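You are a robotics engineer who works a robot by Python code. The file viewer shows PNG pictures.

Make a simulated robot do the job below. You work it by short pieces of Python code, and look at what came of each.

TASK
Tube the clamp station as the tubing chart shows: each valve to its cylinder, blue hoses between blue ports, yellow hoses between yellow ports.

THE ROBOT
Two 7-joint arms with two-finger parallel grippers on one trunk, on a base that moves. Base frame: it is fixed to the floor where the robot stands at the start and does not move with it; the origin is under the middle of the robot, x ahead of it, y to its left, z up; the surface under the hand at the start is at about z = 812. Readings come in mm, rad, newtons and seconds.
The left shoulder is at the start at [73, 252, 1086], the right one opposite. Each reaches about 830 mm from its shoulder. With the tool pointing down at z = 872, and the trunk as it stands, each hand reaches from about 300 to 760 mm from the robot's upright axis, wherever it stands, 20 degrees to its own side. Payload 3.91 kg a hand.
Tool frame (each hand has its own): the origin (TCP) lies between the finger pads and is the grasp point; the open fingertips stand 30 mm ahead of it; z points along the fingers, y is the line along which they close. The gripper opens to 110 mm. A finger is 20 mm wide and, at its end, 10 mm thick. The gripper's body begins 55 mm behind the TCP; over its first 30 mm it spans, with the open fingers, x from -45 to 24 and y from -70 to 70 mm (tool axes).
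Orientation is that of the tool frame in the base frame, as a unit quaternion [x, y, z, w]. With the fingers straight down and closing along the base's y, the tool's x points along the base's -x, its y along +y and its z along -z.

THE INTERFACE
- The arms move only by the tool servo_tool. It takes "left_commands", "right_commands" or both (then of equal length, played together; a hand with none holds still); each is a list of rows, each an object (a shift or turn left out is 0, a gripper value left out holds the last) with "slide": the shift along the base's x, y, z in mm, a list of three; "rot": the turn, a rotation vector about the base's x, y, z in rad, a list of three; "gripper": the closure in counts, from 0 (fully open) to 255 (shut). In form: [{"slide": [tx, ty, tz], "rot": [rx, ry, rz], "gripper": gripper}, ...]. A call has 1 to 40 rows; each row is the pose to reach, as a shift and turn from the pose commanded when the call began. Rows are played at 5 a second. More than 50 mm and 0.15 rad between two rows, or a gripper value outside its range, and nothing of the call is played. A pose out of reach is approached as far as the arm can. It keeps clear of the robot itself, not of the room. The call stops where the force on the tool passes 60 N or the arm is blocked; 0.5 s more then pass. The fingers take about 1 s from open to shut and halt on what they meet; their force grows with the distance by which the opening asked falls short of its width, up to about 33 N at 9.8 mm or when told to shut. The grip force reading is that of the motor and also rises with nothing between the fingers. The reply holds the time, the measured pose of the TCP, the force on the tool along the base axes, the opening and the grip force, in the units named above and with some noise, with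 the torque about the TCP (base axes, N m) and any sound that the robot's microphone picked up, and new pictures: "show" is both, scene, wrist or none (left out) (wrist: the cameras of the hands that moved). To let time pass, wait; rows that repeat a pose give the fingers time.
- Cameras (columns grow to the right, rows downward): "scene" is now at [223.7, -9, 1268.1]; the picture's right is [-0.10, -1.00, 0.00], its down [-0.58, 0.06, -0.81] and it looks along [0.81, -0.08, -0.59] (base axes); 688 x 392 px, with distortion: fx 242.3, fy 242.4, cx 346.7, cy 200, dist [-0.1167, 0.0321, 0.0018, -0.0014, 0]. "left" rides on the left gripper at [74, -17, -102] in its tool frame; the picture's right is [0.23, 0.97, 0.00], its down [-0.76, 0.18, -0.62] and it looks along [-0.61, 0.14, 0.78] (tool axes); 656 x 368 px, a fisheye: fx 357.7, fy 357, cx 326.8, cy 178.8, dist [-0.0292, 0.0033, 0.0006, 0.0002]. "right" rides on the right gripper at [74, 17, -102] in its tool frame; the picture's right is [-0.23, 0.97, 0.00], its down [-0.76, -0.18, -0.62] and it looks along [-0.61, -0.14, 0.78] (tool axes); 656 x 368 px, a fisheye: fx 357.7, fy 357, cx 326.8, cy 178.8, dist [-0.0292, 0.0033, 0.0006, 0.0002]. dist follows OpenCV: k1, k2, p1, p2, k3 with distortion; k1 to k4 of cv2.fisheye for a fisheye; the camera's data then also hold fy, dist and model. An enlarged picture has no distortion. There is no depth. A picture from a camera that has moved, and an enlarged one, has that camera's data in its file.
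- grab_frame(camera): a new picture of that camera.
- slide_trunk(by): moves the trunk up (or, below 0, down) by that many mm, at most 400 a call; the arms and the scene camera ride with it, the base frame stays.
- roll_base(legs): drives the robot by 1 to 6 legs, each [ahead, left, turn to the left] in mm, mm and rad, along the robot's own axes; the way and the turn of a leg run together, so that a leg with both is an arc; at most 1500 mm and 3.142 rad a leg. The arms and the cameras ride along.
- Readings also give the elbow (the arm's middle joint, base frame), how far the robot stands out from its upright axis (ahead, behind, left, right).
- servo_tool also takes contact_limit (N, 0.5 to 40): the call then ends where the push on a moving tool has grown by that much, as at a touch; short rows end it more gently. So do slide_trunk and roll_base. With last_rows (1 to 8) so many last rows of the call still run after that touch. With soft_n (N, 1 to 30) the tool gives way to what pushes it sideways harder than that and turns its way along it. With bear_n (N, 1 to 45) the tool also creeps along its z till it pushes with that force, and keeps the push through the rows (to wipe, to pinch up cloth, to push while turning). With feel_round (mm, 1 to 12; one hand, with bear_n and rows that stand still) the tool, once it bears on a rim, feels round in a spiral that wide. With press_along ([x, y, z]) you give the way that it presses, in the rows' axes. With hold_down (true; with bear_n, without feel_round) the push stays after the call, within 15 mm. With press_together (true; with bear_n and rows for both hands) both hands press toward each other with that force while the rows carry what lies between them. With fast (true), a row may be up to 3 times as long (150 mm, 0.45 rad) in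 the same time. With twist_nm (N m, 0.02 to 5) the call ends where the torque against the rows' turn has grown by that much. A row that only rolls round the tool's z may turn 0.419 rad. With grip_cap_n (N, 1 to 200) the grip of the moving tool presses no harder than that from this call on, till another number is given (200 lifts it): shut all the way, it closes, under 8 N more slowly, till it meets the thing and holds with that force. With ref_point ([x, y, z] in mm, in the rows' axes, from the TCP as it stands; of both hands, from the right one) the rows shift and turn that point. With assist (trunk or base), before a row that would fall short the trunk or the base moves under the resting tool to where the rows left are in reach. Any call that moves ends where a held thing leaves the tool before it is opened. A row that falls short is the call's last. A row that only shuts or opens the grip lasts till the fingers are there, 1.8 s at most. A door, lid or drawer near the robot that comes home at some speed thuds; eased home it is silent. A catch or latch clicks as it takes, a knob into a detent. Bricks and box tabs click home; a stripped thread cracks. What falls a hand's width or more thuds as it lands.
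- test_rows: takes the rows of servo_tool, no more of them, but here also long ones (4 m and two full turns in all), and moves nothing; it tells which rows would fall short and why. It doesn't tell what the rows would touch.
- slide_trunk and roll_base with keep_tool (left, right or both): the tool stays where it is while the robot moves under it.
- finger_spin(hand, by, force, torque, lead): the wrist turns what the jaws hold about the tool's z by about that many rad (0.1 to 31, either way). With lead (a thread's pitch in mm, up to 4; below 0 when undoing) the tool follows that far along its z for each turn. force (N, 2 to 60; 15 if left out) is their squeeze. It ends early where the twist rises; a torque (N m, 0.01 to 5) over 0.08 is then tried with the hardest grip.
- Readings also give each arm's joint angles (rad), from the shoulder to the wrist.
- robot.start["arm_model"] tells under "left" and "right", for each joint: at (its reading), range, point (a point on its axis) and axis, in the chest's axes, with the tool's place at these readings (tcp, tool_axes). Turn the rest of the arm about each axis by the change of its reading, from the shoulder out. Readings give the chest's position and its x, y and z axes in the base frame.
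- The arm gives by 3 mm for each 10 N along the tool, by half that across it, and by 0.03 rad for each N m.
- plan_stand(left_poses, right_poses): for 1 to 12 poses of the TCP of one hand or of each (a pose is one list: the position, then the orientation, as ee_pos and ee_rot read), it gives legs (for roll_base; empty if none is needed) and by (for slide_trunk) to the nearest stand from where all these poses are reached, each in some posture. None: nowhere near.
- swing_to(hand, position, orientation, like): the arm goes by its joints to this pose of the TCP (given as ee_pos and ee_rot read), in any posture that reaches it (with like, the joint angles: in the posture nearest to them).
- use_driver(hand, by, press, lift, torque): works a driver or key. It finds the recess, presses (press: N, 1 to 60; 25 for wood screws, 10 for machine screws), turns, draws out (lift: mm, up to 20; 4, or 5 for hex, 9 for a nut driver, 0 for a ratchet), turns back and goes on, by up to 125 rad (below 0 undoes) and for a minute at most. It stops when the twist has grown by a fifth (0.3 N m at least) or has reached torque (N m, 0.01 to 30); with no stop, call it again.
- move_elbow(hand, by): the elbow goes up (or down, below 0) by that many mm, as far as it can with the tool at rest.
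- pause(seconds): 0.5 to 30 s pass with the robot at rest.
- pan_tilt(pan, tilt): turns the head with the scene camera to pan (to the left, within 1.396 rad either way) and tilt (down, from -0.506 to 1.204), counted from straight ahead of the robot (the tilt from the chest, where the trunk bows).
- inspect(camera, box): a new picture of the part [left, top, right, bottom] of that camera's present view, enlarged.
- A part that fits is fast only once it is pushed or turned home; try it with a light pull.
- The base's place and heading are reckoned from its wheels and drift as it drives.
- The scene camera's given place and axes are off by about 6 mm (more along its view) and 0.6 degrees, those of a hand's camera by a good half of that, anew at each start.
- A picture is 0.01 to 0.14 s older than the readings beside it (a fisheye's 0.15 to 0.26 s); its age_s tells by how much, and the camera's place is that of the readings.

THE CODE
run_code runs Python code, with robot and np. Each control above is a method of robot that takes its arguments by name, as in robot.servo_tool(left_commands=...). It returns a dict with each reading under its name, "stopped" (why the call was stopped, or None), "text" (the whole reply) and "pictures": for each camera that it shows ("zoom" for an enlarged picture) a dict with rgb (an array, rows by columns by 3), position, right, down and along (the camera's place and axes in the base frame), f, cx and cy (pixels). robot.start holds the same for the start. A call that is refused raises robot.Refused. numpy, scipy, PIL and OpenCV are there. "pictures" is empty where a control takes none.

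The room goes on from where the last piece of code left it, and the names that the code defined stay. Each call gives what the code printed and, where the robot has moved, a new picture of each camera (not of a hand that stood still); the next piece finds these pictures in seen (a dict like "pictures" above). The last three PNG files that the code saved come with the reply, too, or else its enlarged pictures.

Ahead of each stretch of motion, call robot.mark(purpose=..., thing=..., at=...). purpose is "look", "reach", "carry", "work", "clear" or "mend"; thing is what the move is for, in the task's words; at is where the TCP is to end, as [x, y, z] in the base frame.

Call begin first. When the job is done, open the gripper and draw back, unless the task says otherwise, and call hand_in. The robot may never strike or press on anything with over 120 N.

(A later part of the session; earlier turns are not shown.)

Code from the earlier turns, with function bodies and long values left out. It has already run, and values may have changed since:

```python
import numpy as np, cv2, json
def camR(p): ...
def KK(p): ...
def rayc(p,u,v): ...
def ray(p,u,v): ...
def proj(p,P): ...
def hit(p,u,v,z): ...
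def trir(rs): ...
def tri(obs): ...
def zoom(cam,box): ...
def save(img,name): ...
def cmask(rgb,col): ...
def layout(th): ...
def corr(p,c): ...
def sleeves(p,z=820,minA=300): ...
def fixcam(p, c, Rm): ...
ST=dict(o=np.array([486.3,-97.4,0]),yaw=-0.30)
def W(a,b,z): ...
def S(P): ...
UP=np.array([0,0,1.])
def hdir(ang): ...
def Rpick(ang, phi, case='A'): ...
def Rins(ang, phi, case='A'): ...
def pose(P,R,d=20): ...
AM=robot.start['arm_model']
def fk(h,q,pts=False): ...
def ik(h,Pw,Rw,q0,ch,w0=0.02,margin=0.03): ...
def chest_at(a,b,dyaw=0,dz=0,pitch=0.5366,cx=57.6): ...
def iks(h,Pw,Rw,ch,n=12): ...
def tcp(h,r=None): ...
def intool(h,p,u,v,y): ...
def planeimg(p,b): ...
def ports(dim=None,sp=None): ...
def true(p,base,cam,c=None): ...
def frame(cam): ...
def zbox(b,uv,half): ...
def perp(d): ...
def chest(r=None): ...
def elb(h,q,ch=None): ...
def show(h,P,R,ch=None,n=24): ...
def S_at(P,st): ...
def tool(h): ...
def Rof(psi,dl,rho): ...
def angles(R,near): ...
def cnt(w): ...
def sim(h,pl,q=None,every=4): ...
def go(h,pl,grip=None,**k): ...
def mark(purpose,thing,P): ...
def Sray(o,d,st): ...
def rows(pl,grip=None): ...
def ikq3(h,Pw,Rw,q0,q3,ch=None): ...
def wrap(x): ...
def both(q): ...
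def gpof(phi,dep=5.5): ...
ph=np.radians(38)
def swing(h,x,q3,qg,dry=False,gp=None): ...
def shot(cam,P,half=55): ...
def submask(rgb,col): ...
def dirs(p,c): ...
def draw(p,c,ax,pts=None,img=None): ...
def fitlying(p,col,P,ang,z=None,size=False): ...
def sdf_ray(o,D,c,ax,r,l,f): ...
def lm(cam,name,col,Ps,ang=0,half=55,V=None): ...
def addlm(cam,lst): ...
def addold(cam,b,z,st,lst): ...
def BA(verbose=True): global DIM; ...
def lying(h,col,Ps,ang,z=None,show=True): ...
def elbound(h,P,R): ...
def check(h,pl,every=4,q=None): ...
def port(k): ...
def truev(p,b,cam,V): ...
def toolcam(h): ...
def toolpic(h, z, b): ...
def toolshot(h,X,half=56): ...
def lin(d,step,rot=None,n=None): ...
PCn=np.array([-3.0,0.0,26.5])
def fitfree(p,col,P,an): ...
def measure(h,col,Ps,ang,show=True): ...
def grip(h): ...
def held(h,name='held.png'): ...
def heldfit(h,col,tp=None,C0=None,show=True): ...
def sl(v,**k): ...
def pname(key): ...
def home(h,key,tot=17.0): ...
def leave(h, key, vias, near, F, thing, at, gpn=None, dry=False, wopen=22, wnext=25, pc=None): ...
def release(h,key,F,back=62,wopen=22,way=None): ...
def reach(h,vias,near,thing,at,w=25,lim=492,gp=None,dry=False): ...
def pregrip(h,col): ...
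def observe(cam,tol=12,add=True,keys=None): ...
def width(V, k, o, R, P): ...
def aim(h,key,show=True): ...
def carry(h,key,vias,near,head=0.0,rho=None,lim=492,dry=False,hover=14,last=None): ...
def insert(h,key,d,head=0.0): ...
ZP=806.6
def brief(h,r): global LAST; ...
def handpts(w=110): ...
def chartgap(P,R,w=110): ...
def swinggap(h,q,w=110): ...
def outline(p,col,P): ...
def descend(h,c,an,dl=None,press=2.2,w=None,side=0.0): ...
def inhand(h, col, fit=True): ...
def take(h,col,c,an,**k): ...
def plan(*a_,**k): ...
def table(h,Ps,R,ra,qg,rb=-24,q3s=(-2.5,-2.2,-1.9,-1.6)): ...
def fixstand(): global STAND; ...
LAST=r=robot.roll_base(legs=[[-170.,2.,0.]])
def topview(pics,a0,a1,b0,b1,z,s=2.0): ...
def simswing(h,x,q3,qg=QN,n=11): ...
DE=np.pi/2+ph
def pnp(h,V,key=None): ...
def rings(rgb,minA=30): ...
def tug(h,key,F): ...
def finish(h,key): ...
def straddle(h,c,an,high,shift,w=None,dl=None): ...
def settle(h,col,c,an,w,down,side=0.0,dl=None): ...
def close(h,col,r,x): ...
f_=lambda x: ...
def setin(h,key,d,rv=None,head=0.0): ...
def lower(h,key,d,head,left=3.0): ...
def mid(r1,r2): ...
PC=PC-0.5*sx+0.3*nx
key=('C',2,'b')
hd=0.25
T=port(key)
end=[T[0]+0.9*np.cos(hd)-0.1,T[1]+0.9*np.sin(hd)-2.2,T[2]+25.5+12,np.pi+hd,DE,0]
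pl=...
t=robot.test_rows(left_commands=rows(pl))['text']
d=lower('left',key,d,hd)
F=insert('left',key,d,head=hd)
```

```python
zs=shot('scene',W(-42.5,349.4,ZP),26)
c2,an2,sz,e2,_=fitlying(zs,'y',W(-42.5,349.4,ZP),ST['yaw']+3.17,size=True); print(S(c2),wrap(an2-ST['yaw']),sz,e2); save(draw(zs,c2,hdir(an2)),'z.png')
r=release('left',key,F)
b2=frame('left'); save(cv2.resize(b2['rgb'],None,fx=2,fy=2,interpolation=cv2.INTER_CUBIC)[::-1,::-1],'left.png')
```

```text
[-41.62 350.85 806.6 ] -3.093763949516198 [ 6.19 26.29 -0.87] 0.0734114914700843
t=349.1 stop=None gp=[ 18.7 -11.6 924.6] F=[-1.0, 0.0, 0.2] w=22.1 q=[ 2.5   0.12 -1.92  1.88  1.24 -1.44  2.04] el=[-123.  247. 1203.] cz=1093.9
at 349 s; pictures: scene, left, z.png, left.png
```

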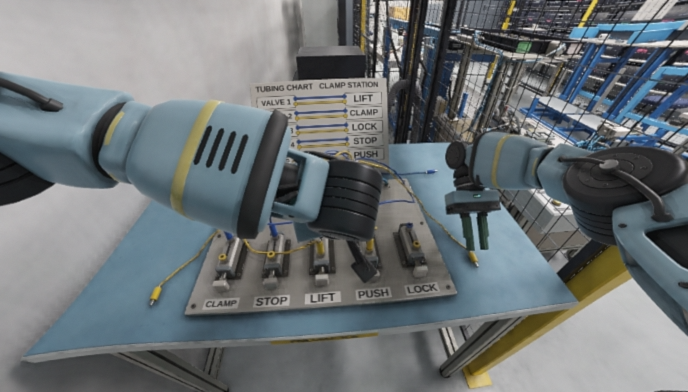

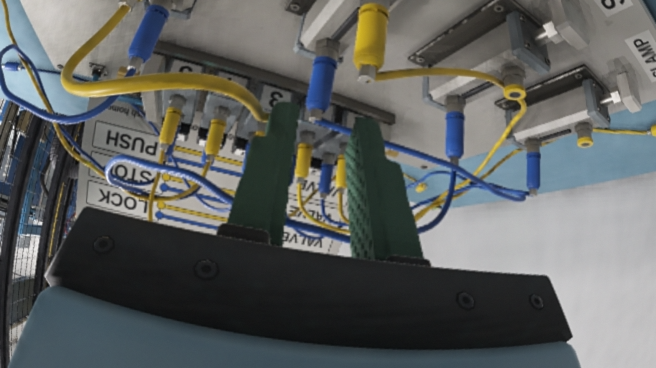

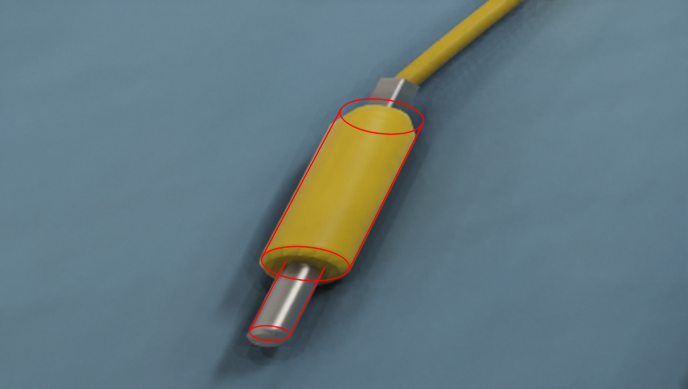

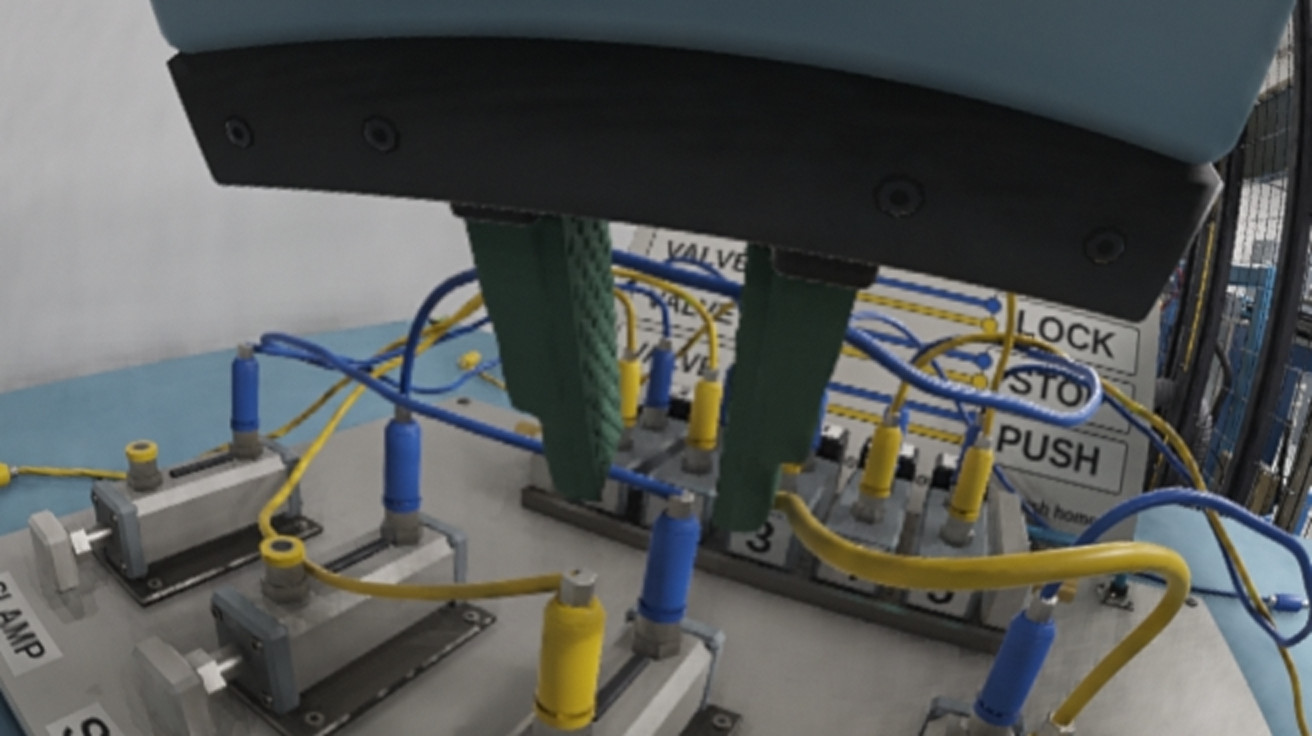

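```python
vias=[[-30,20,958,np.pi+0.2,2.1,0],[-50,175,950,np.pi,1.35,0],[-45,320,880,np.pi+0.02,0.75,0],[-42.5,350,ZP+26,3.18,ph,0]]
r=reach('left',vias,[np.pi+0.25,DE,0],"yellow hose's loose plug (valve 2)",W(-42.5,350,ZP+20),w=23,lim=480)
c2,an2=measure('left','y',(-42.5,350),3.18)
b_=frame('scene'); z_=zoom('scene',[210,130,490,310]); save(z_['rgb'],'z1.png')
```

```text
rows 17 bound 450 every row is in reach
t=352.8 stop=None gp=[-43.  350.7 833.6] F=[0.5, -0.4, 0.8] w=22.2 q=[ 2.15  0.64 -2.12  1.01  2.18 -2.02  0.33] el=[-155.  412. 1086.] cz=1098.7 
plug [-40.45 350.31 809.7 ] ang -3.093 err 0.043 | on table [-41.5  350.56 806.6 ] [ 6.4 27.3  1.9]
at 353 s; pictures: scene, left, plug.png, z1.png
```

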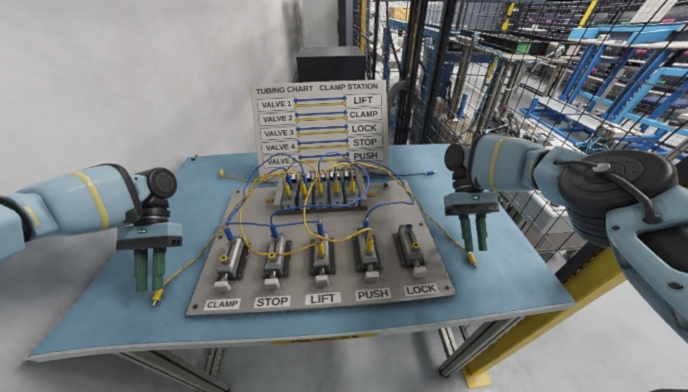

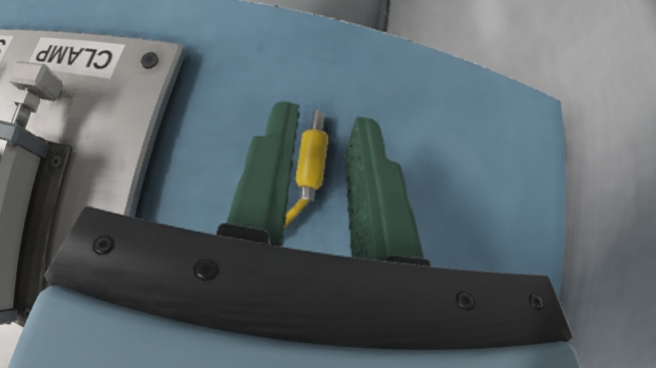

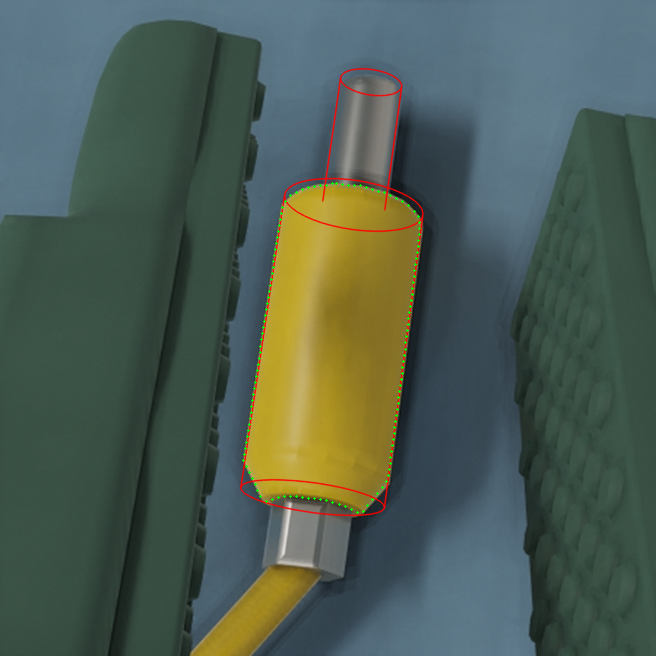

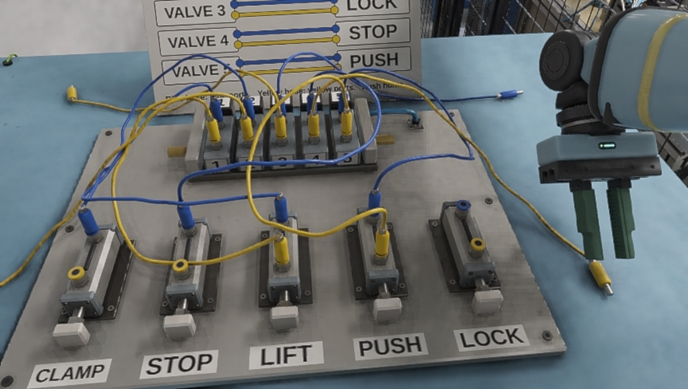

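```python
z_=zoom('scene',[340,145,460,235]); save(z_['rgb'],'z1.png')
c3,an3=measure('right','y',(-9.6,-343.5),3.115)
```

```text
plug [  -9.95 -343.73  808.19] ang 3.115 err 0.046 | on table [ -10.48 -343.87  806.6 ] [ 6.31 27.23  1.78]
at 353 s; pictures: z1.png, plug.png
```

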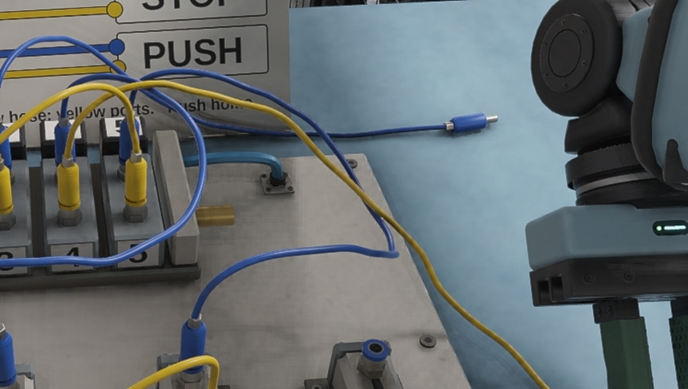

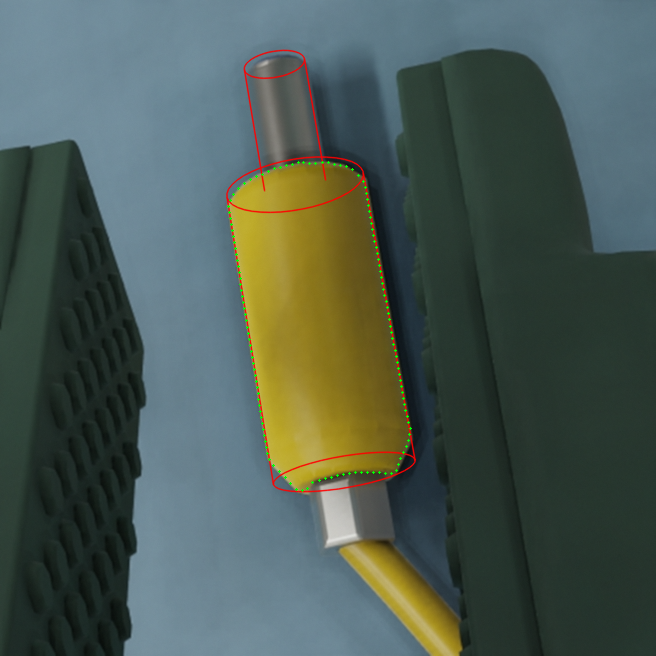

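```python
PC=take('right','y',c3+hdir(an3)*1.0,an3,w=22.5,press=1.8)
print(PC)
```

```text
descend [ -3.69   0.41 -28.87] rot [0.   0.01 0.01]
t=354.2 stop=None gp=[ -10.3 -343.   806.5] F=[-0.5, -0.9, 8.1] w=22.4 q=[ 2.09  0.4  -2.28  0.72  2.33 -2.01  0.22] el=[-121. -377. 1060.] cz=1097.4 
in hand: along,side,yaw,r,l [-0.99 -0.23  0.01  6.19 27.35] err 0.042
t=354.9 stop=None gp=[ -10.  -341.6  806.3] F=[-0.3, -0.4, 0.3] w=11.4 q=[ 2.09  0.4  -2.28  0.72  2.33 -2.01  0.22] el=[-120. -380. 1064.] cz=1097.3 
[-3.61  0.3  25.72]
at 355 s; pictures: scene, right, held.png
```

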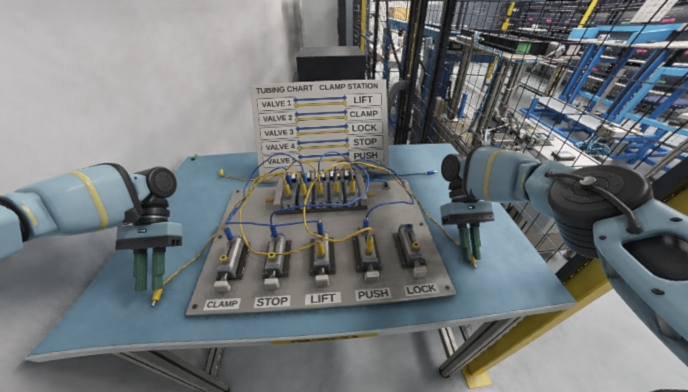

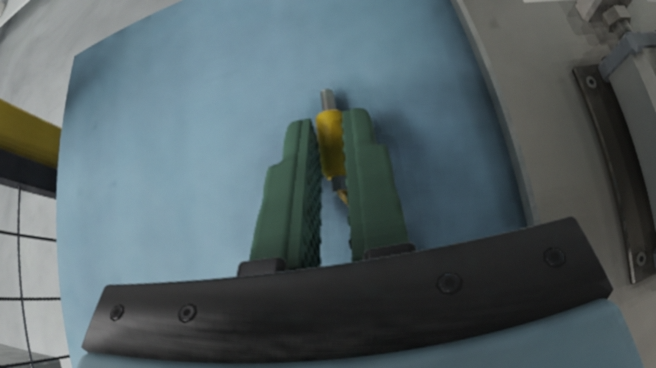

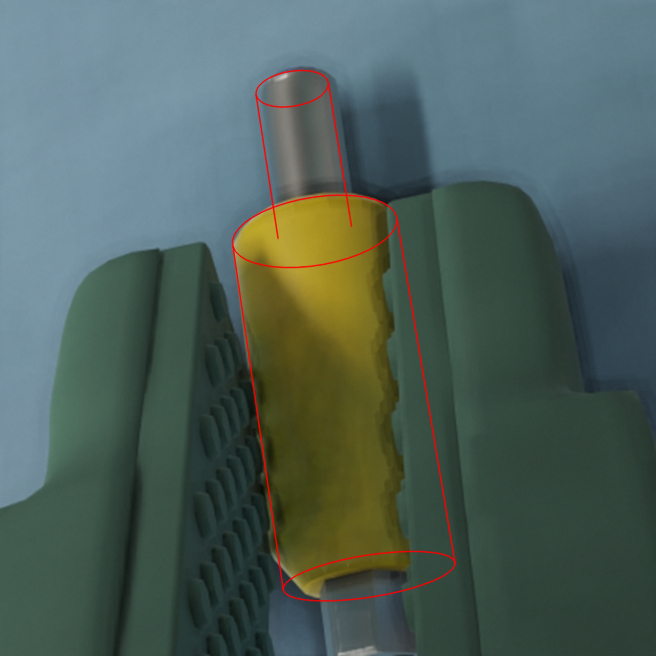

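```python
key=('C',1,'y'); hd=0.0; PC[1]=0.2
vias=[[0,-322,900,np.pi,0.78,0],[45,-200,1010,np.pi,1.35,0],[68,-50,1045,np.pi,1.9,0],[22,78,1000,np.pi,DE-0.05,0]]
d=carry('right',key,vias,[np.pi,ph,0],head=hd,last=[np.pi+hd,DE,0],lim=570,hover=13)
b2=frame('right'); save(cv2.resize(b2['rgb'],None,fx=2,fy=2,interpolation=cv2.INTER_CUBIC)[::-1,::-1],'right.png')
```

```text
rows 20 bound 433 every row is in reach
t=359.3 stop=None gp=[  1.2  97.8 905.8] F=[-0.1, 0.5, -0.1] w=11.4 q=[ 2.47 -0.17 -1.94  1.65  1.25 -1.3   1.92] el=[-132. -184. 1194.] cz=1097.5 
pnp e [-2.1  1.8  0.2 -0.4 -0.5  0.7] rms 0.38 {'C1y': 4.224, 'C0y': 4.22}
tip-port [ 1.46 -3.77 15.74] axis [-1. -7.]
at 360 s; pictures: scene, right, aim.png, right.png
```

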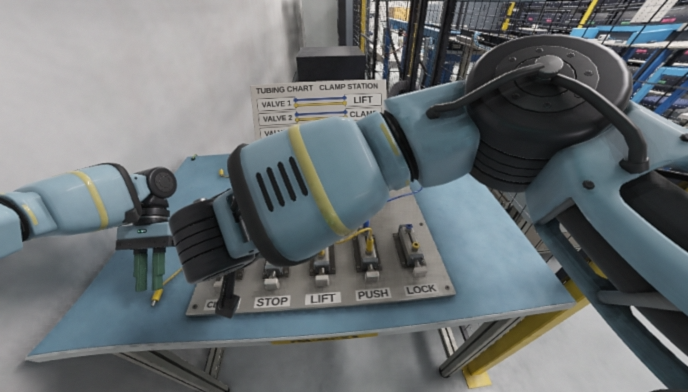

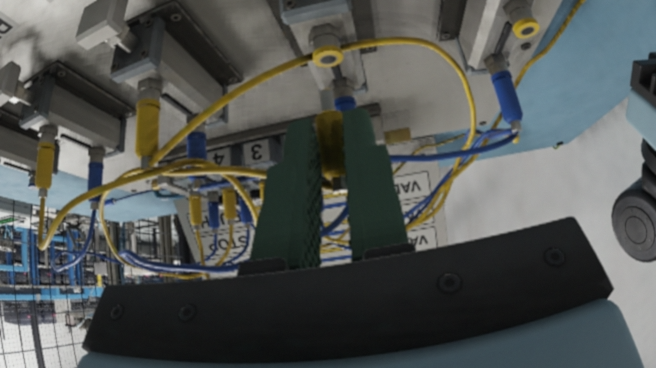

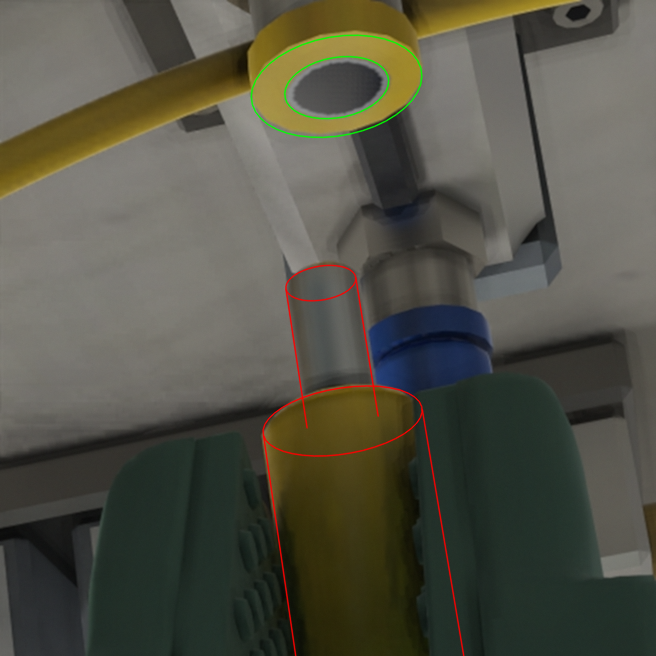

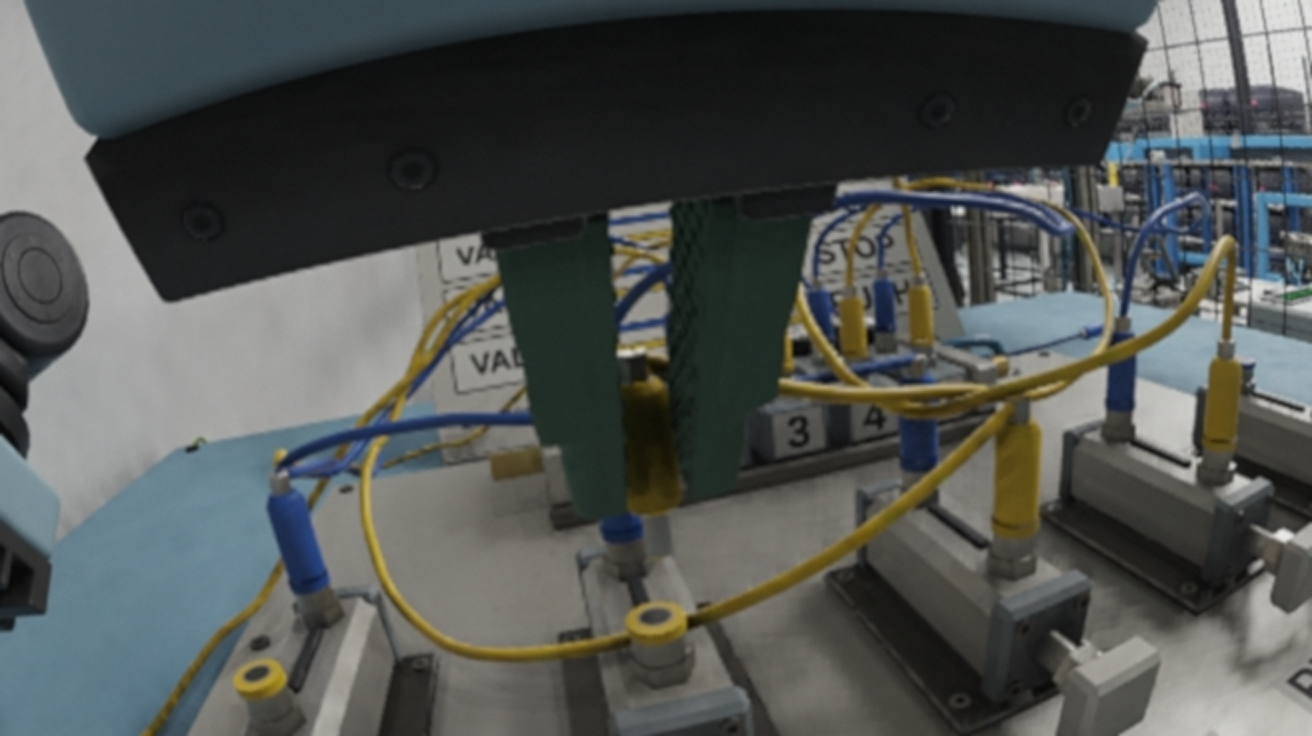

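```python
d=lower('right',key,d,hd)
F=insert('right',key,d,head=hd)
```

```text
t=360.8 stop=None gp=[  0.8 101.1 893.5] F=[0.1, -0.3, 0.9] w=11.4 q=[ 2.41 -0.17 -1.92  1.64  1.19 -1.34  1.92] el=[-130. -184. 1176.] cz=1097.1 
pnp e [-1.4  3.3  0.1 -1.5  0.   0.7] rms 0.78 {'C1y': 4.25, 'C0y': 4.22}
tip-port [1.33 0.1  4.9 ] axis [-2. -7.]
t=362.5 stop=None gp=[  0.4 100.8 884.7] F=[-0.9, -0.5, 4.5] w=11.4 q=[ 2.4  -0.18 -1.93  1.64  1.17 -1.34  1.93] el=[-127. -182. 1170.] cz=1097.1 
pnp e [-0.7  3.1  0.9 -0.3 -0.3  0.1] rms 0.07 {'C0y': 4.211}
tip-port [ 1.83  0.29 -4.34] axis [ 2. -6.]
t=363.9 stop=None gp=[  0.3 101.6 876.9] F=[-1.8, -1.6, 24.0] w=11.4 q=[ 2.38 -0.18 -1.94  1.64  1.13 -1.34  1.96] el=[-127. -182. 1166.] cz=1097.6 ['heard: snap']
pnp e [-1.5  2.7  1.3 -0.3 -0.5  0. ] rms 0.08 {'C0y': 4.181}
tip-port [  2.34   0.43 -12.75] axis [22. -2.]
pushed: depth 12.7 F 24.0 snap True
t=364.8 stop=None gp=[  1.  101.4 876.6] F=[0.6, -0.3, -9.8] w=11.4 q=[ 2.38 -0.18 -1.93  1.63  1.16 -1.34  1.93] el=[-126. -185. 1162.] cz=1097.4 
pnp e [-1.1  2.7  1.  -0.3 -0.4  0. ] rms 0.07 {'C0y': 4.223}
tip-port [  2.28   0.62 -12.89] axis [-7. -5.]
pulled: depth 12.9 F [0.6, -0.3, -9.8]
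at 365 s; pictures: scene, right, aim.png
```

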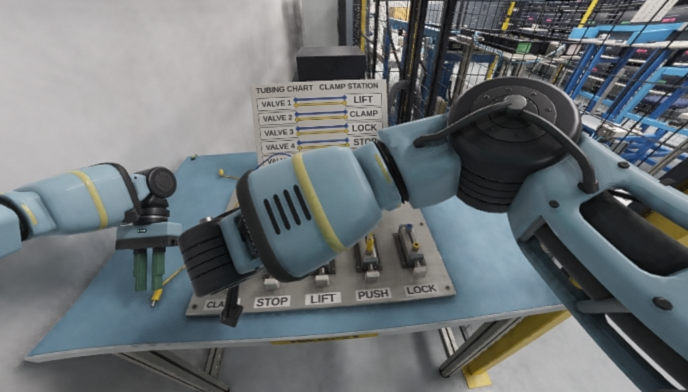

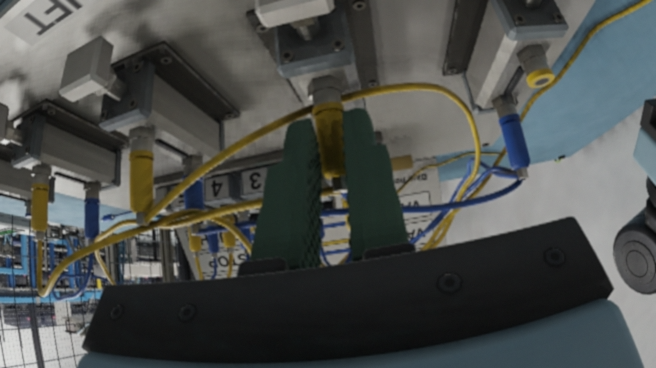

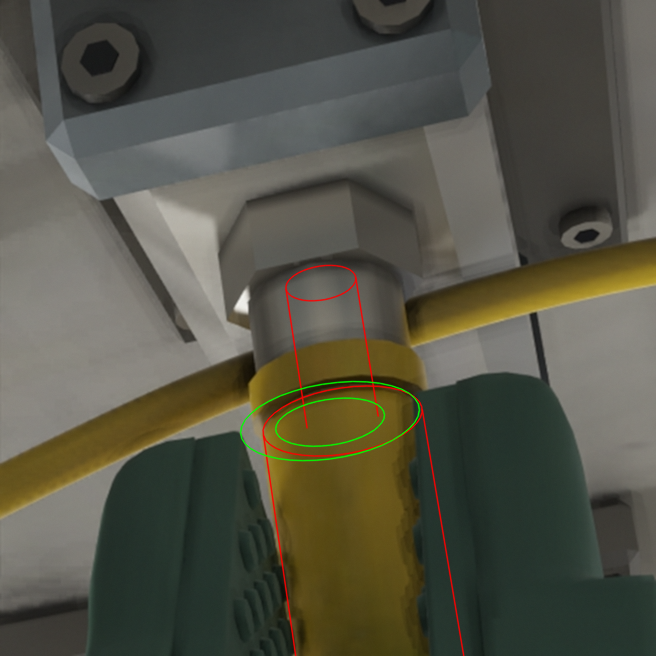

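```python
r=release('right',key,F)
tz=true(z_,b_,'scene'); A=hit(tz,497,119,ZP); B=hit(tz,447,126,ZP); print(S(A),S(B))
m=(A+B)/2; a_=np.arctan2(*(A-B)[1::-1])
cR,anR,sz,e2,_=fitlying(tz,'b',m,a_,size=True); print('R4 far',S(cR),wrap(anR-ST['yaw']),sz,e2); save(draw(tz,cR,hdir(anR)),'z.png')
bS=frame('scene'); tS=true(bS,bS,'scene'); m=hit(tS,221,173,ZP); print(S(m))
zs=shot('scene',m,30); save(zs['rgb'],'z2.png')
print(S(LAST['robot x, y, heading'][:2]+[0]),LAST['robot x, y, heading'][2]-ST['yaw'],LAST['stands out'],LAST['trunk travel left (down, up)'])
for h in ('left','right'): print(h,[j['range'] for j in AM[h]] if isinstance(AM[h],list) else AM[h]['range'])
```

```text
t=366.7 stop=None gp=[-35.7 102.5 923.6] F=[-0.5, 0.5, -0.1] w=22.4 q=[ 2.47 -0.16 -1.83  1.74  1.24 -1.43  1.97] el=[-132. -185. 1193.] cz=1097.0 
[ 338.15 -388.23  806.6 ] [ 332.32 -345.53  806.6 ]
R4 far [ 334.41 -362.73  806.6 ] -1.4135973307569156 [ 5.25 20.77 -3.03] 0.3321642853967536
[397.83 343.38 806.6 ]
[-512.73  -18.75    0.  ] 0.0034904683000641645 [694.0, 306.0, 506.0, 315.0] [-350.0, 164.0]
left [[-1.15192, 2.96706], [-0.40143, 2.56563], [-2.56563, 2.56563], [0.03491, 2.51327], [-2.86234, 2.86234], [-2.00713, 2.00713], [-3.00197, 3.00197]]
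right [[-1.15192, 2.96706], [-0.40143, 2.56563], [-2.56563, 2.56563], [0.03491, 2.51327], [-2.86234, 2.86234], [-2.00713, 2.00713], [-3.00197, 3.00197]]
at 367 s; pictures: scene, right, z.png, z2.png
```

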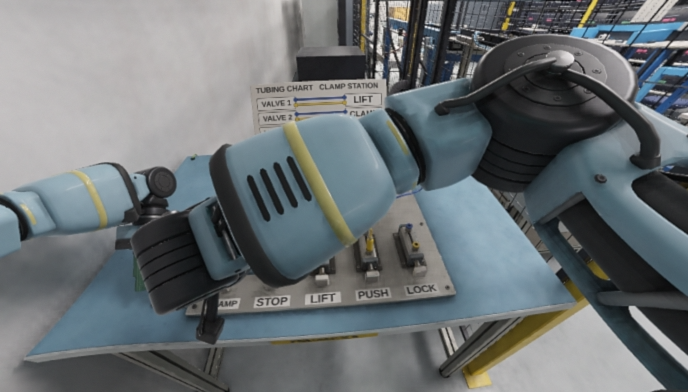

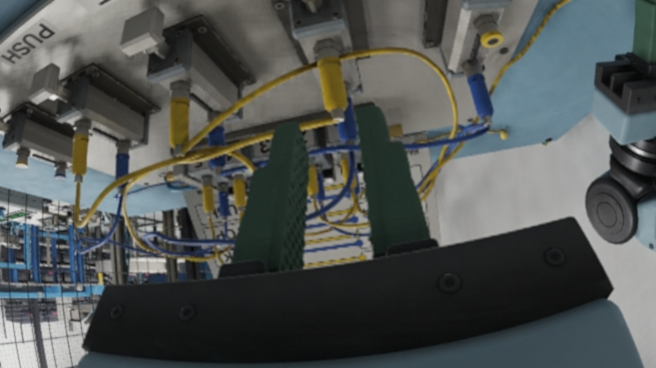

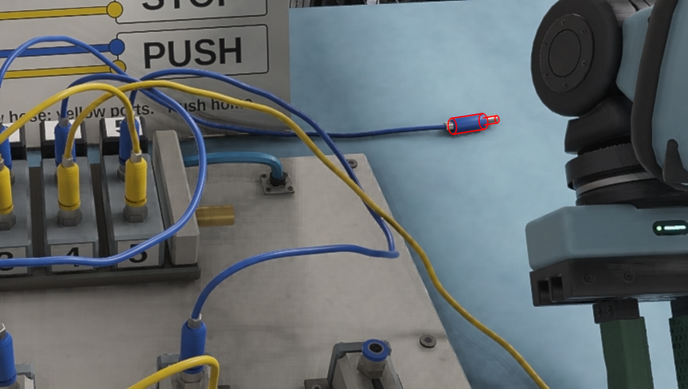

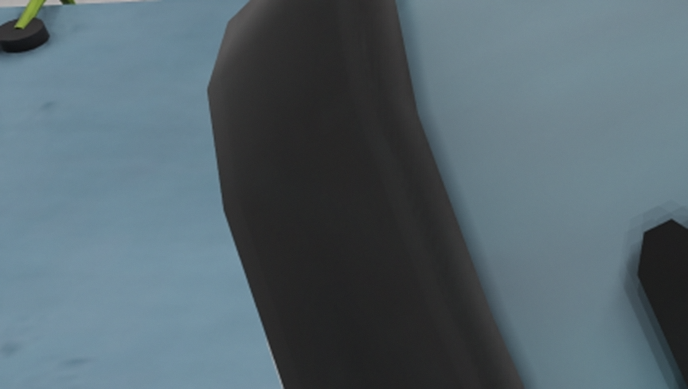

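```python
def simpath(h,vias,near,gp=PCn,start=None,q=None,dA=0,every=3,dz=0):
    pl=plan(h,vias,near,gp=gp,start=start); q=np.array(LAST[h+'_joint angles']) if q is None else q; ch=chest(); sh=hdir(ST['yaw'])*dA+UP*dz; ch2=(ch[0]+sh,ch[1])
    for i,(P,R) in enumerate(pl[1]):
        q,e,er=ik(h,P,R,q,ch2,w0=0.05)
        if i%every==0 or i==len(pl[1])-1:
            T,RR,Pj,A=fk(h,q,True); f=lambda X:S(ch2[1]@X+ch2[0]).round()
            print(i,S(P+R@gp).round(),q.round(2),round(e,1),'el',f(Pj[3]),'wr',f(Pj[5]),'chart',round(chartgap(P,R,24)))
    return pl,q
pl,q=simpath('right',[[-60,40,975,np.pi+0.1,2.1,0],[-20,-170,1000,np.pi+0.7,1.4,0],[130,-340,965,4.6,0.8,0],[174,-363,940,4.86,ph,0]],[np.pi,DE,0])
pl2,q2=simpath('right',[[334,-363,ZP,4.86,ph,0]],[4.86,ph,0],start=(pl[1][-1][0]+hdir(ST['yaw'])*160,pl[1][-1][1]),q=q,dA=160)
```

```text
0 [-39.  97. 929.] [ 2.47 -0.15 -1.82  1.76  1.25 -1.43  1.96] 0.0 el [-132. -194. 1197.] wr [-172.   97. 1100.] chart 378
3 [-59.  10. 981.] [ 2.52  0.21 -1.68  1.99  1.49 -1.41  1.64] 0.0 el [-133. -311. 1218.] wr [-154.   -6. 1175.] chart 416
6 [-45. -83. 995.] [ 2.46  0.48 -1.6   1.91  1.79 -1.52  1.02] 0.0 el [-147. -397. 1193.] wr [ -75.  -97. 1209.] chart 405
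9 [ -22. -165. 1000.] [ 2.43  0.53 -1.62  1.67  1.93 -1.79  0.48] 0.0 el [-150. -413. 1180.] wr [   1. -146. 1214.] chart 361
12 [  25. -245.  993.] [ 2.45  0.47 -1.8   1.39  1.85 -1.98 -0.09] 0.0 el [-143. -395. 1186.] wr [  73. -174. 1193.] chart 298
15 [  95. -314.  976.] [ 2.44  0.33 -2.04  1.09  1.62 -1.95 -0.68] 0.0 el [-128. -354. 1181.] wr [ 132. -189. 1149.] chart 229
18 [ 158. -356.  950.] [ 2.39  0.26 -2.18  0.99  1.37 -1.76 -1.03] 0.0 el [-117. -333. 1160.] wr [ 150. -194. 1093.] chart 179
21 [ 174. -363.  940.] [ 2.37  0.26 -2.22  0.99  1.31 -1.69 -1.07] 0.0 el [-116. -333. 1154.] wr [ 149. -196. 1076.] chart 167
0 [ 334. -363.  933.] [ 2.36  0.26 -2.22  0.99  1.31 -1.68 -1.06] 0.0 el [  45. -333. 1150.] wr [ 309. -196. 1068.] chart 36
3 [ 334. -363.  836.] [ 2.18  0.22 -2.25  0.9   1.26 -1.57 -0.98] 0.0 el [  53. -319. 1093.] wr [ 309. -196.  972.] chart 17
6 [ 334. -363.  807.] [ 2.12  0.19 -2.26  0.84  1.25 -1.54 -0.97] 0.0 el [  54. -312. 1072.] wr [ 309. -196.  942.] chart 17
at 367 s; pictures: none, as the robot has not moved
```

```python
vias=[[-58,35,972,np.pi+0.2,2.05,0],[-20,-170,1000,np.pi+1.05,1.55,0],[105,-335,965,4.82,0.88,0],[144,-363,940,4.9,ph,0]]
pl,q=simpath('right',vias,[np.pi,DE,0])
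r=reach('right',vias,[np.pi,DE,0],"blue hose's loose plug (valve 3)",W(334,-363,ZP+20),w=26,lim=570)
b_=frame('scene'); z_=zoom('scene',[200,130,440,300]); save(z_['rgb'],'z1.png')
c2,an2=measure('left','y',(-41.5,350.5),3.19)
```

```text
0 [-38.  97. 929.] [ 2.47 -0.14 -1.82  1.76  1.25 -1.42  1.95] 0.0 el [-131. -195. 1196.] wr [-171.   95. 1100.] chart 377
3 [-58.  17. 976.] [ 2.51  0.22 -1.68  1.98  1.48 -1.37  1.54] 0.0 el [-131. -313. 1213.] wr [-148.   -8. 1172.] chart 411
6 [-47. -66. 992.] [ 2.46  0.49 -1.61  1.98  1.72 -1.41  0.89] 0.0 el [-148. -401. 1192.] wr [ -92.  -98. 1202.] chart 403
9 [ -28. -145.  999.] [ 2.43  0.61 -1.59  1.83  1.86 -1.61  0.29] 0.0 el [-162. -436. 1179.] wr [ -36. -157. 1216.] chart 376
12 [   5. -222.  996.] [ 2.44  0.61 -1.66  1.65  1.81 -1.83 -0.22] 0.0 el [-161. -436. 1179.] wr [  17. -186. 1209.] chart 336
15 [  61. -292.  981.] [ 2.44  0.54 -1.82  1.47  1.57 -1.91 -0.69] 0.0 el [-151. -417. 1178.] wr [  65. -197. 1175.] chart 280
18 [ 126. -351.  953.] [ 2.4   0.44 -2.02  1.31  1.26 -1.82 -0.97] 0.0 el [-134. -388. 1165.] wr [ 102. -199. 1105.] chart 216
21 [ 144. -363.  940.] [ 2.37  0.4  -2.08  1.25  1.18 -1.79 -0.99] 0.0 el [-127. -375. 1154.] wr [ 113. -197. 1076.] chart 196
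rows 22 bound 447 every row is in reach
t=371.3 stop=None gp=[ 141.1 -365.4  941.1] F=[0.0, -0.9, -0.1] w=26.6 q=[ 2.41  0.38 -2.17  1.24  1.26 -1.74 -0.98] el=[-128. -373. 1169.] cz=1099.8 
plug [-40.81 350.43 809.56] ang -3.093 err 0.036 | on table [-41.84 350.68 806.6 ] [ 6.39 27.25  1.92]
at 371 s; pictures: scene, right, z1.png, plug.png
```

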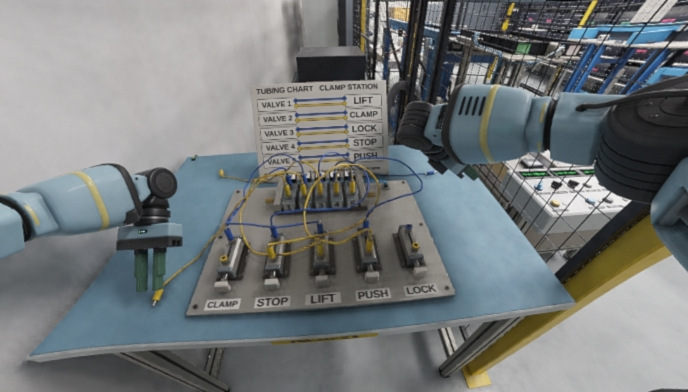

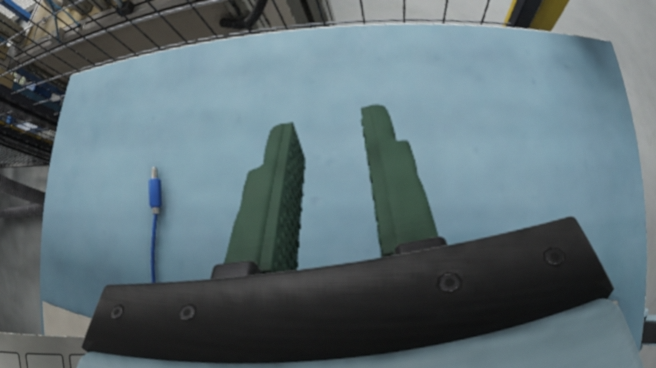

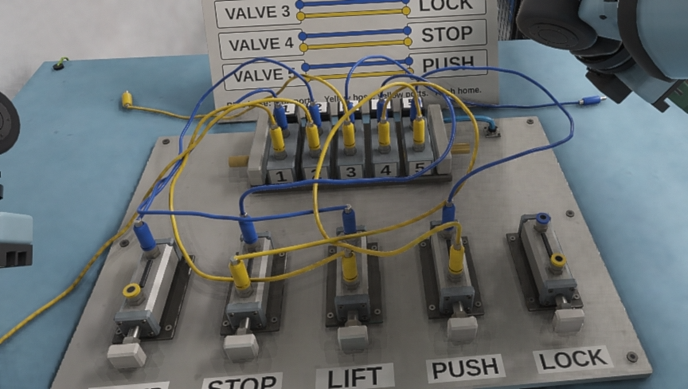

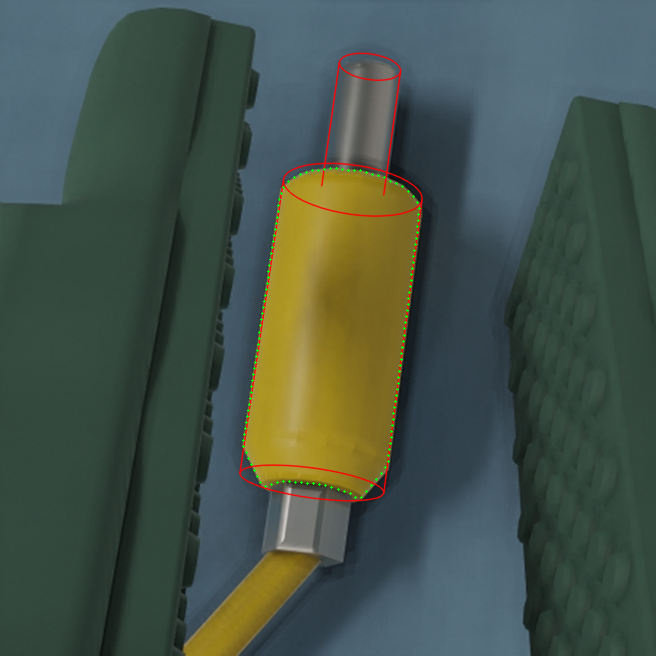

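```python
cc=W(-41.7,350.6,ZP)
PC=take('left','y',cc+hdir(an2)*1.0,an2,w=22,press=1.4)
print(PC)
key=('C',0,'y'); hd=0.15
vias=[[-38,332,878,np.pi+0.03,0.78,0],[-22,258,928,np.pi+0.05,1.4,0],[-6,208,928,np.pi+hd,2.08,0]]
try: carry('left',key,vias,[np.pi,ph,0],head=hd,last=[np.pi+hd,DE,0],lim=480,dry=True)
except SystemExit as e: print(e)
```

```text
descend [  0.4    0.06 -28.06] rot [0.   0.   0.02]
t=372.8 stop=None gp=[-43.  352.1 808.2] F=[-0.4, 0.8, 5.7] w=22.3 q=[ 2.09  0.61 -2.13  0.94  2.17 -1.99  0.3 ] el=[-152.  404. 1070.] cz=1099.9 
in hand: along,side,yaw,r,l [-1.36 -1.06  0.    6.23 27.  ] err 0.057
t=373.5 stop=None gp=[-42.8 351.6 808.2] F=[-0.2, -0.2, 4.0] w=11.4 q=[ 2.09  0.61 -2.12  0.94  2.18 -1.99  0.3 ] el=[-152.  404. 1070.] cz=1099.8 
[-3.84 -0.45 25.43]
rows 17 bound 494 every row is in reach
0 [-41. 351. 817.] [ 2.13  0.6  -2.2   0.95  2.23 -1.98  0.29] 0.0 el [-151.  401. 1080.] bound 425
4 [-32. 300. 909.] [ 2.49  0.73 -2.18  1.43  2.22 -1.74  0.57] 0.0 el [-189.  438. 1173.] bound 464
8 [-19. 248. 928.] [ 2.66  0.83 -2.14  1.86  1.93 -1.37  0.93] 0.0 el [-226.  463. 1204.] bound 487
12 [ -8. 213. 928.] [ 2.71  0.84 -2.17  2.22  1.36 -1.19  1.52] 0.0 el [-232.  464. 1213.] bound 492
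16 [  1. 198. 907.] [ 2.61  0.78 -2.2   2.32  0.96 -1.23  1.83] 0.0 el [-210.  451. 1198.] bound 485
17 every row is in reach
not run
at 374 s; pictures: scene, left, held.png
```

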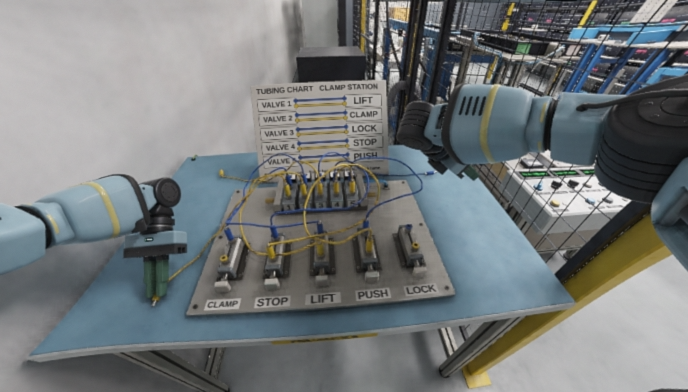

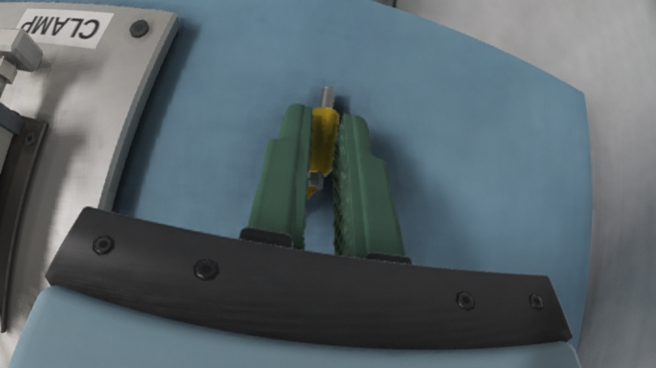

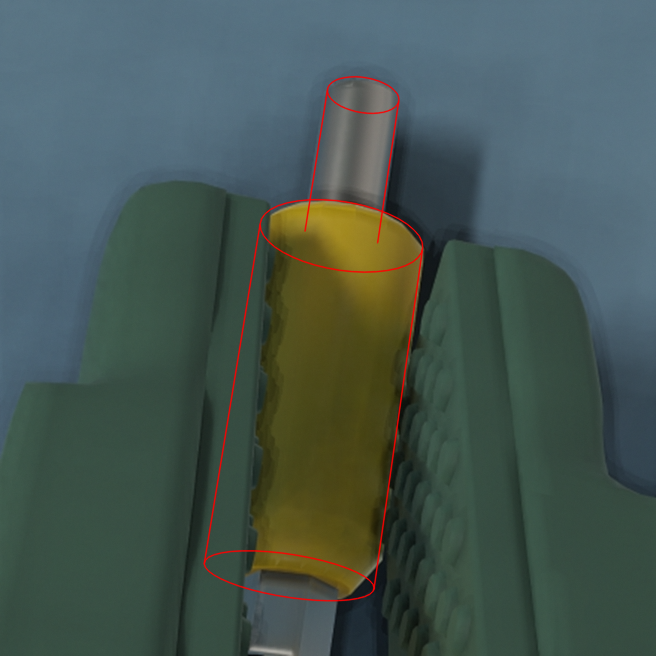

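```python
for hd in (0.4,0.6):
    vias=[[-36,322,885,np.pi-0.05,0.72,0],[-18,238,930,np.pi+0.05,1.2,0],[-5,204,928,np.pi+hd-0.05,2.0,0]]
    try: carry('left',key,vias,[np.pi,ph,0],head=hd,last=[np.pi+hd,DE,0],lim=480,dry=True)
    except SystemExit as e: print(e)
```

```text
rows 18 bound 476 every row is in reach
0 [-41. 351. 817.] [ 2.13  0.6  -2.2   0.95  2.23 -1.98  0.29] 0.0 el [-151.  401. 1081.] bound 425
4 [-26. 274. 917.] [ 2.48  0.61 -2.22  1.33  2.31 -1.81  0.52] 0.0 el [-167.  404. 1178.] bound 435
8 [-14. 225. 930.] [ 2.67  0.71 -2.2   1.75  2.09 -1.38  0.93] 0.0 el [-205.  432. 1219.] bound 464
12 [ -7. 207. 929.] [ 2.8   0.71 -2.28  2.1   1.59 -1.14  1.59] 0.0 el [-222.  431. 1247.] bound 474
16 [  1. 199. 907.] [ 2.73  0.57 -2.33  2.26  1.09 -1.24  2.14] 0.0 el [-191.  395. 1243.] bound 457
17 [  1. 199. 907.] [ 2.73  0.57 -2.33  2.26  1.09 -1.24  2.14] 0.0 el [-191.  395. 1243.] bound 457
18 every row is in reach
not run
rows 18 bound 472 every row is in reach
0 [-41. 351. 817.] [ 2.13  0.6  -2.2   0.95  2.24 -1.98  0.29] 0.0 el [-151.  402. 1081.] bound 425
4 [-26. 270. 919.] [ 2.49  0.61 -2.21  1.35  2.3  -1.79  0.54] 0.0 el [-168.  405. 1180.] bound 436
8 [-13. 223. 930.] [ 2.68  0.72 -2.2   1.77  2.07 -1.35  1.01] 0.0 el [-207.  434. 1220.] bound 466
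12 [ -7. 208. 929.] [ 2.81  0.65 -2.3   2.07  1.64 -1.16  1.76] 0.0 el [-216.  417. 1256.] bound 465
16 [  1. 199. 907.] [ 2.76  0.45 -2.36  2.19  1.24 -1.27  2.31] 0.0 el [-181.  358. 1261.] bound 434
17 [  1. 199. 907.] [ 2.76  0.45 -2.36  2.19  1.24 -1.27  2.31] 0.0 el [-181.  358. 1261.] bound 434
18 every row is in reach
not run
at 374 s; pictures: scene
```

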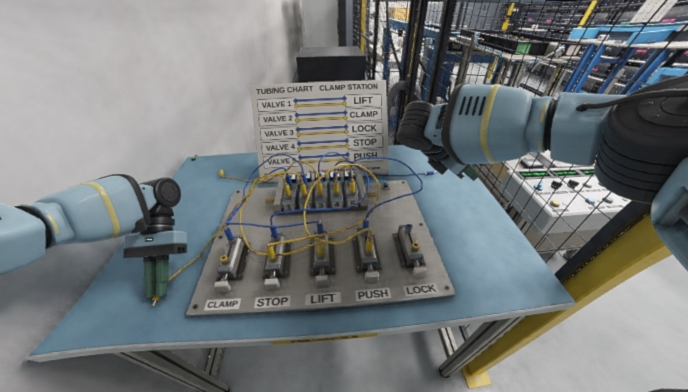

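```python
hd=0.4
vias=[[-36,322,885,np.pi-0.05,0.72,0],[-18,238,930,np.pi+0.05,1.2,0],[-5,204,928,np.pi+hd-0.05,2.0,0]]
d=carry('left',key,vias,[np.pi,ph,0],head=hd,last=[np.pi+hd,DE,0],lim=480,hover=13)
```

```text
rows 18 bound 476 every row is in reach
t=377.4 stop=None gp=[  1.4 199.5 902.7] F=[0.1, -0.1, 0.1] w=11.4 q=[ 2.53  0.7  -2.08  2.26  1.04 -1.45  2.03] el=[-183.  428. 1184.] cz=1095.1 
pnp e [-0.1  2.5 -0.5 -0.3 -0.3 -0.1] rms 0.05 {'C0y': 4.197}
tip-port [ 1.55  1.23 13.92] axis [1. 1.]
at 377 s; pictures: scene, left, aim.png
```

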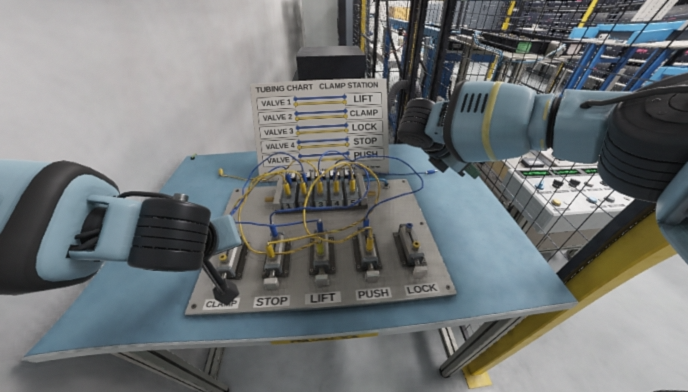

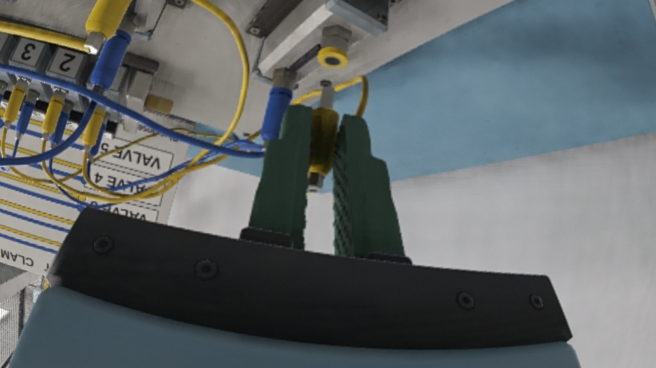

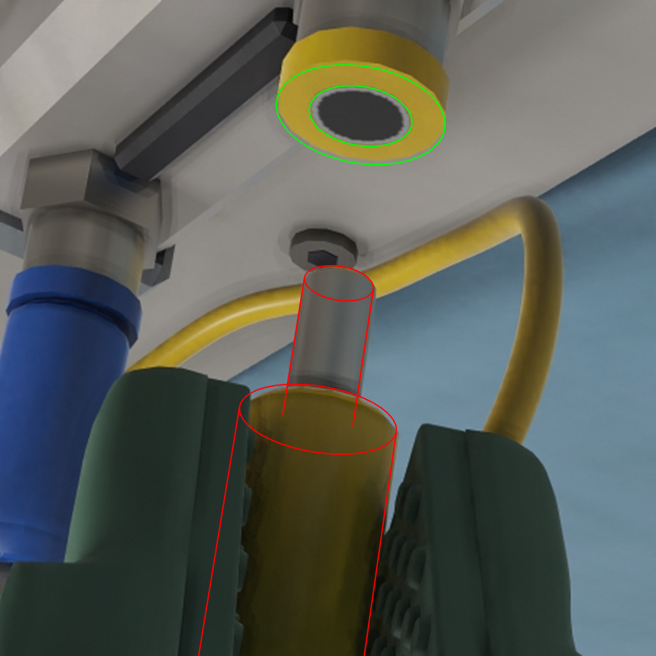

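```python
d=lower('left',key,d,hd)
F=insert('left',key,d,head=hd)
```

```text
t=378.2 stop=None gp=[  1.2 198.3 891.9] F=[0.6, -0.6, 0.0] w=11.4 q=[ 2.5   0.7  -2.09  2.26  1.01 -1.45  2.05] el=[-180.  429. 1175.] cz=1095.1 
pnp e [ 0.9  3.4 -1.2  0.   0.   0. ] rms 0.26 {'C0y': 4.187}
tip-port [0.32 0.79 3.98] axis [-0.  2.]
t=380.1 stop=None gp=[  0.9 198.9 884.6] F=[0.8, 2.7, 4.6] w=11.4 q=[ 2.48  0.68 -2.1   2.26  0.99 -1.45  2.06] el=[-179.  422. 1168.] cz=1095.1 
no ports seen
tip-port [ 0.12  1.34 -5.18] axis [4. 7.]
t=381.5 stop=None gp=[ -0.1 198.3 876.7] F=[-0.6, 6.5, 23.1] w=11.4 q=[ 2.46  0.68 -2.11  2.26  0.94 -1.46  2.09] el=[-177.  422. 1164.] cz=1094.6 ['heard: snap']
no ports seen
tip-port [ -0.43   0.94 -13.1 ] axis [24. 16.]
pushed: depth 13.1 F 23.1 snap True
t=382.4 stop=None gp=[  2.8 197.7 878. ] F=[2.2, 1.0, -8.7] w=11.4 q=[ 2.48  0.68 -2.11  2.26  0.98 -1.44  2.06] el=[-179.  425. 1167.] cz=1093.9 
no ports seen
tip-port [  1.79   0.01 -11.84] axis [-7.  3.]
pulled: depth 11.8 F [2.2, 1.0, -8.7]
at 382 s; pictures: scene, left, aim.png
```

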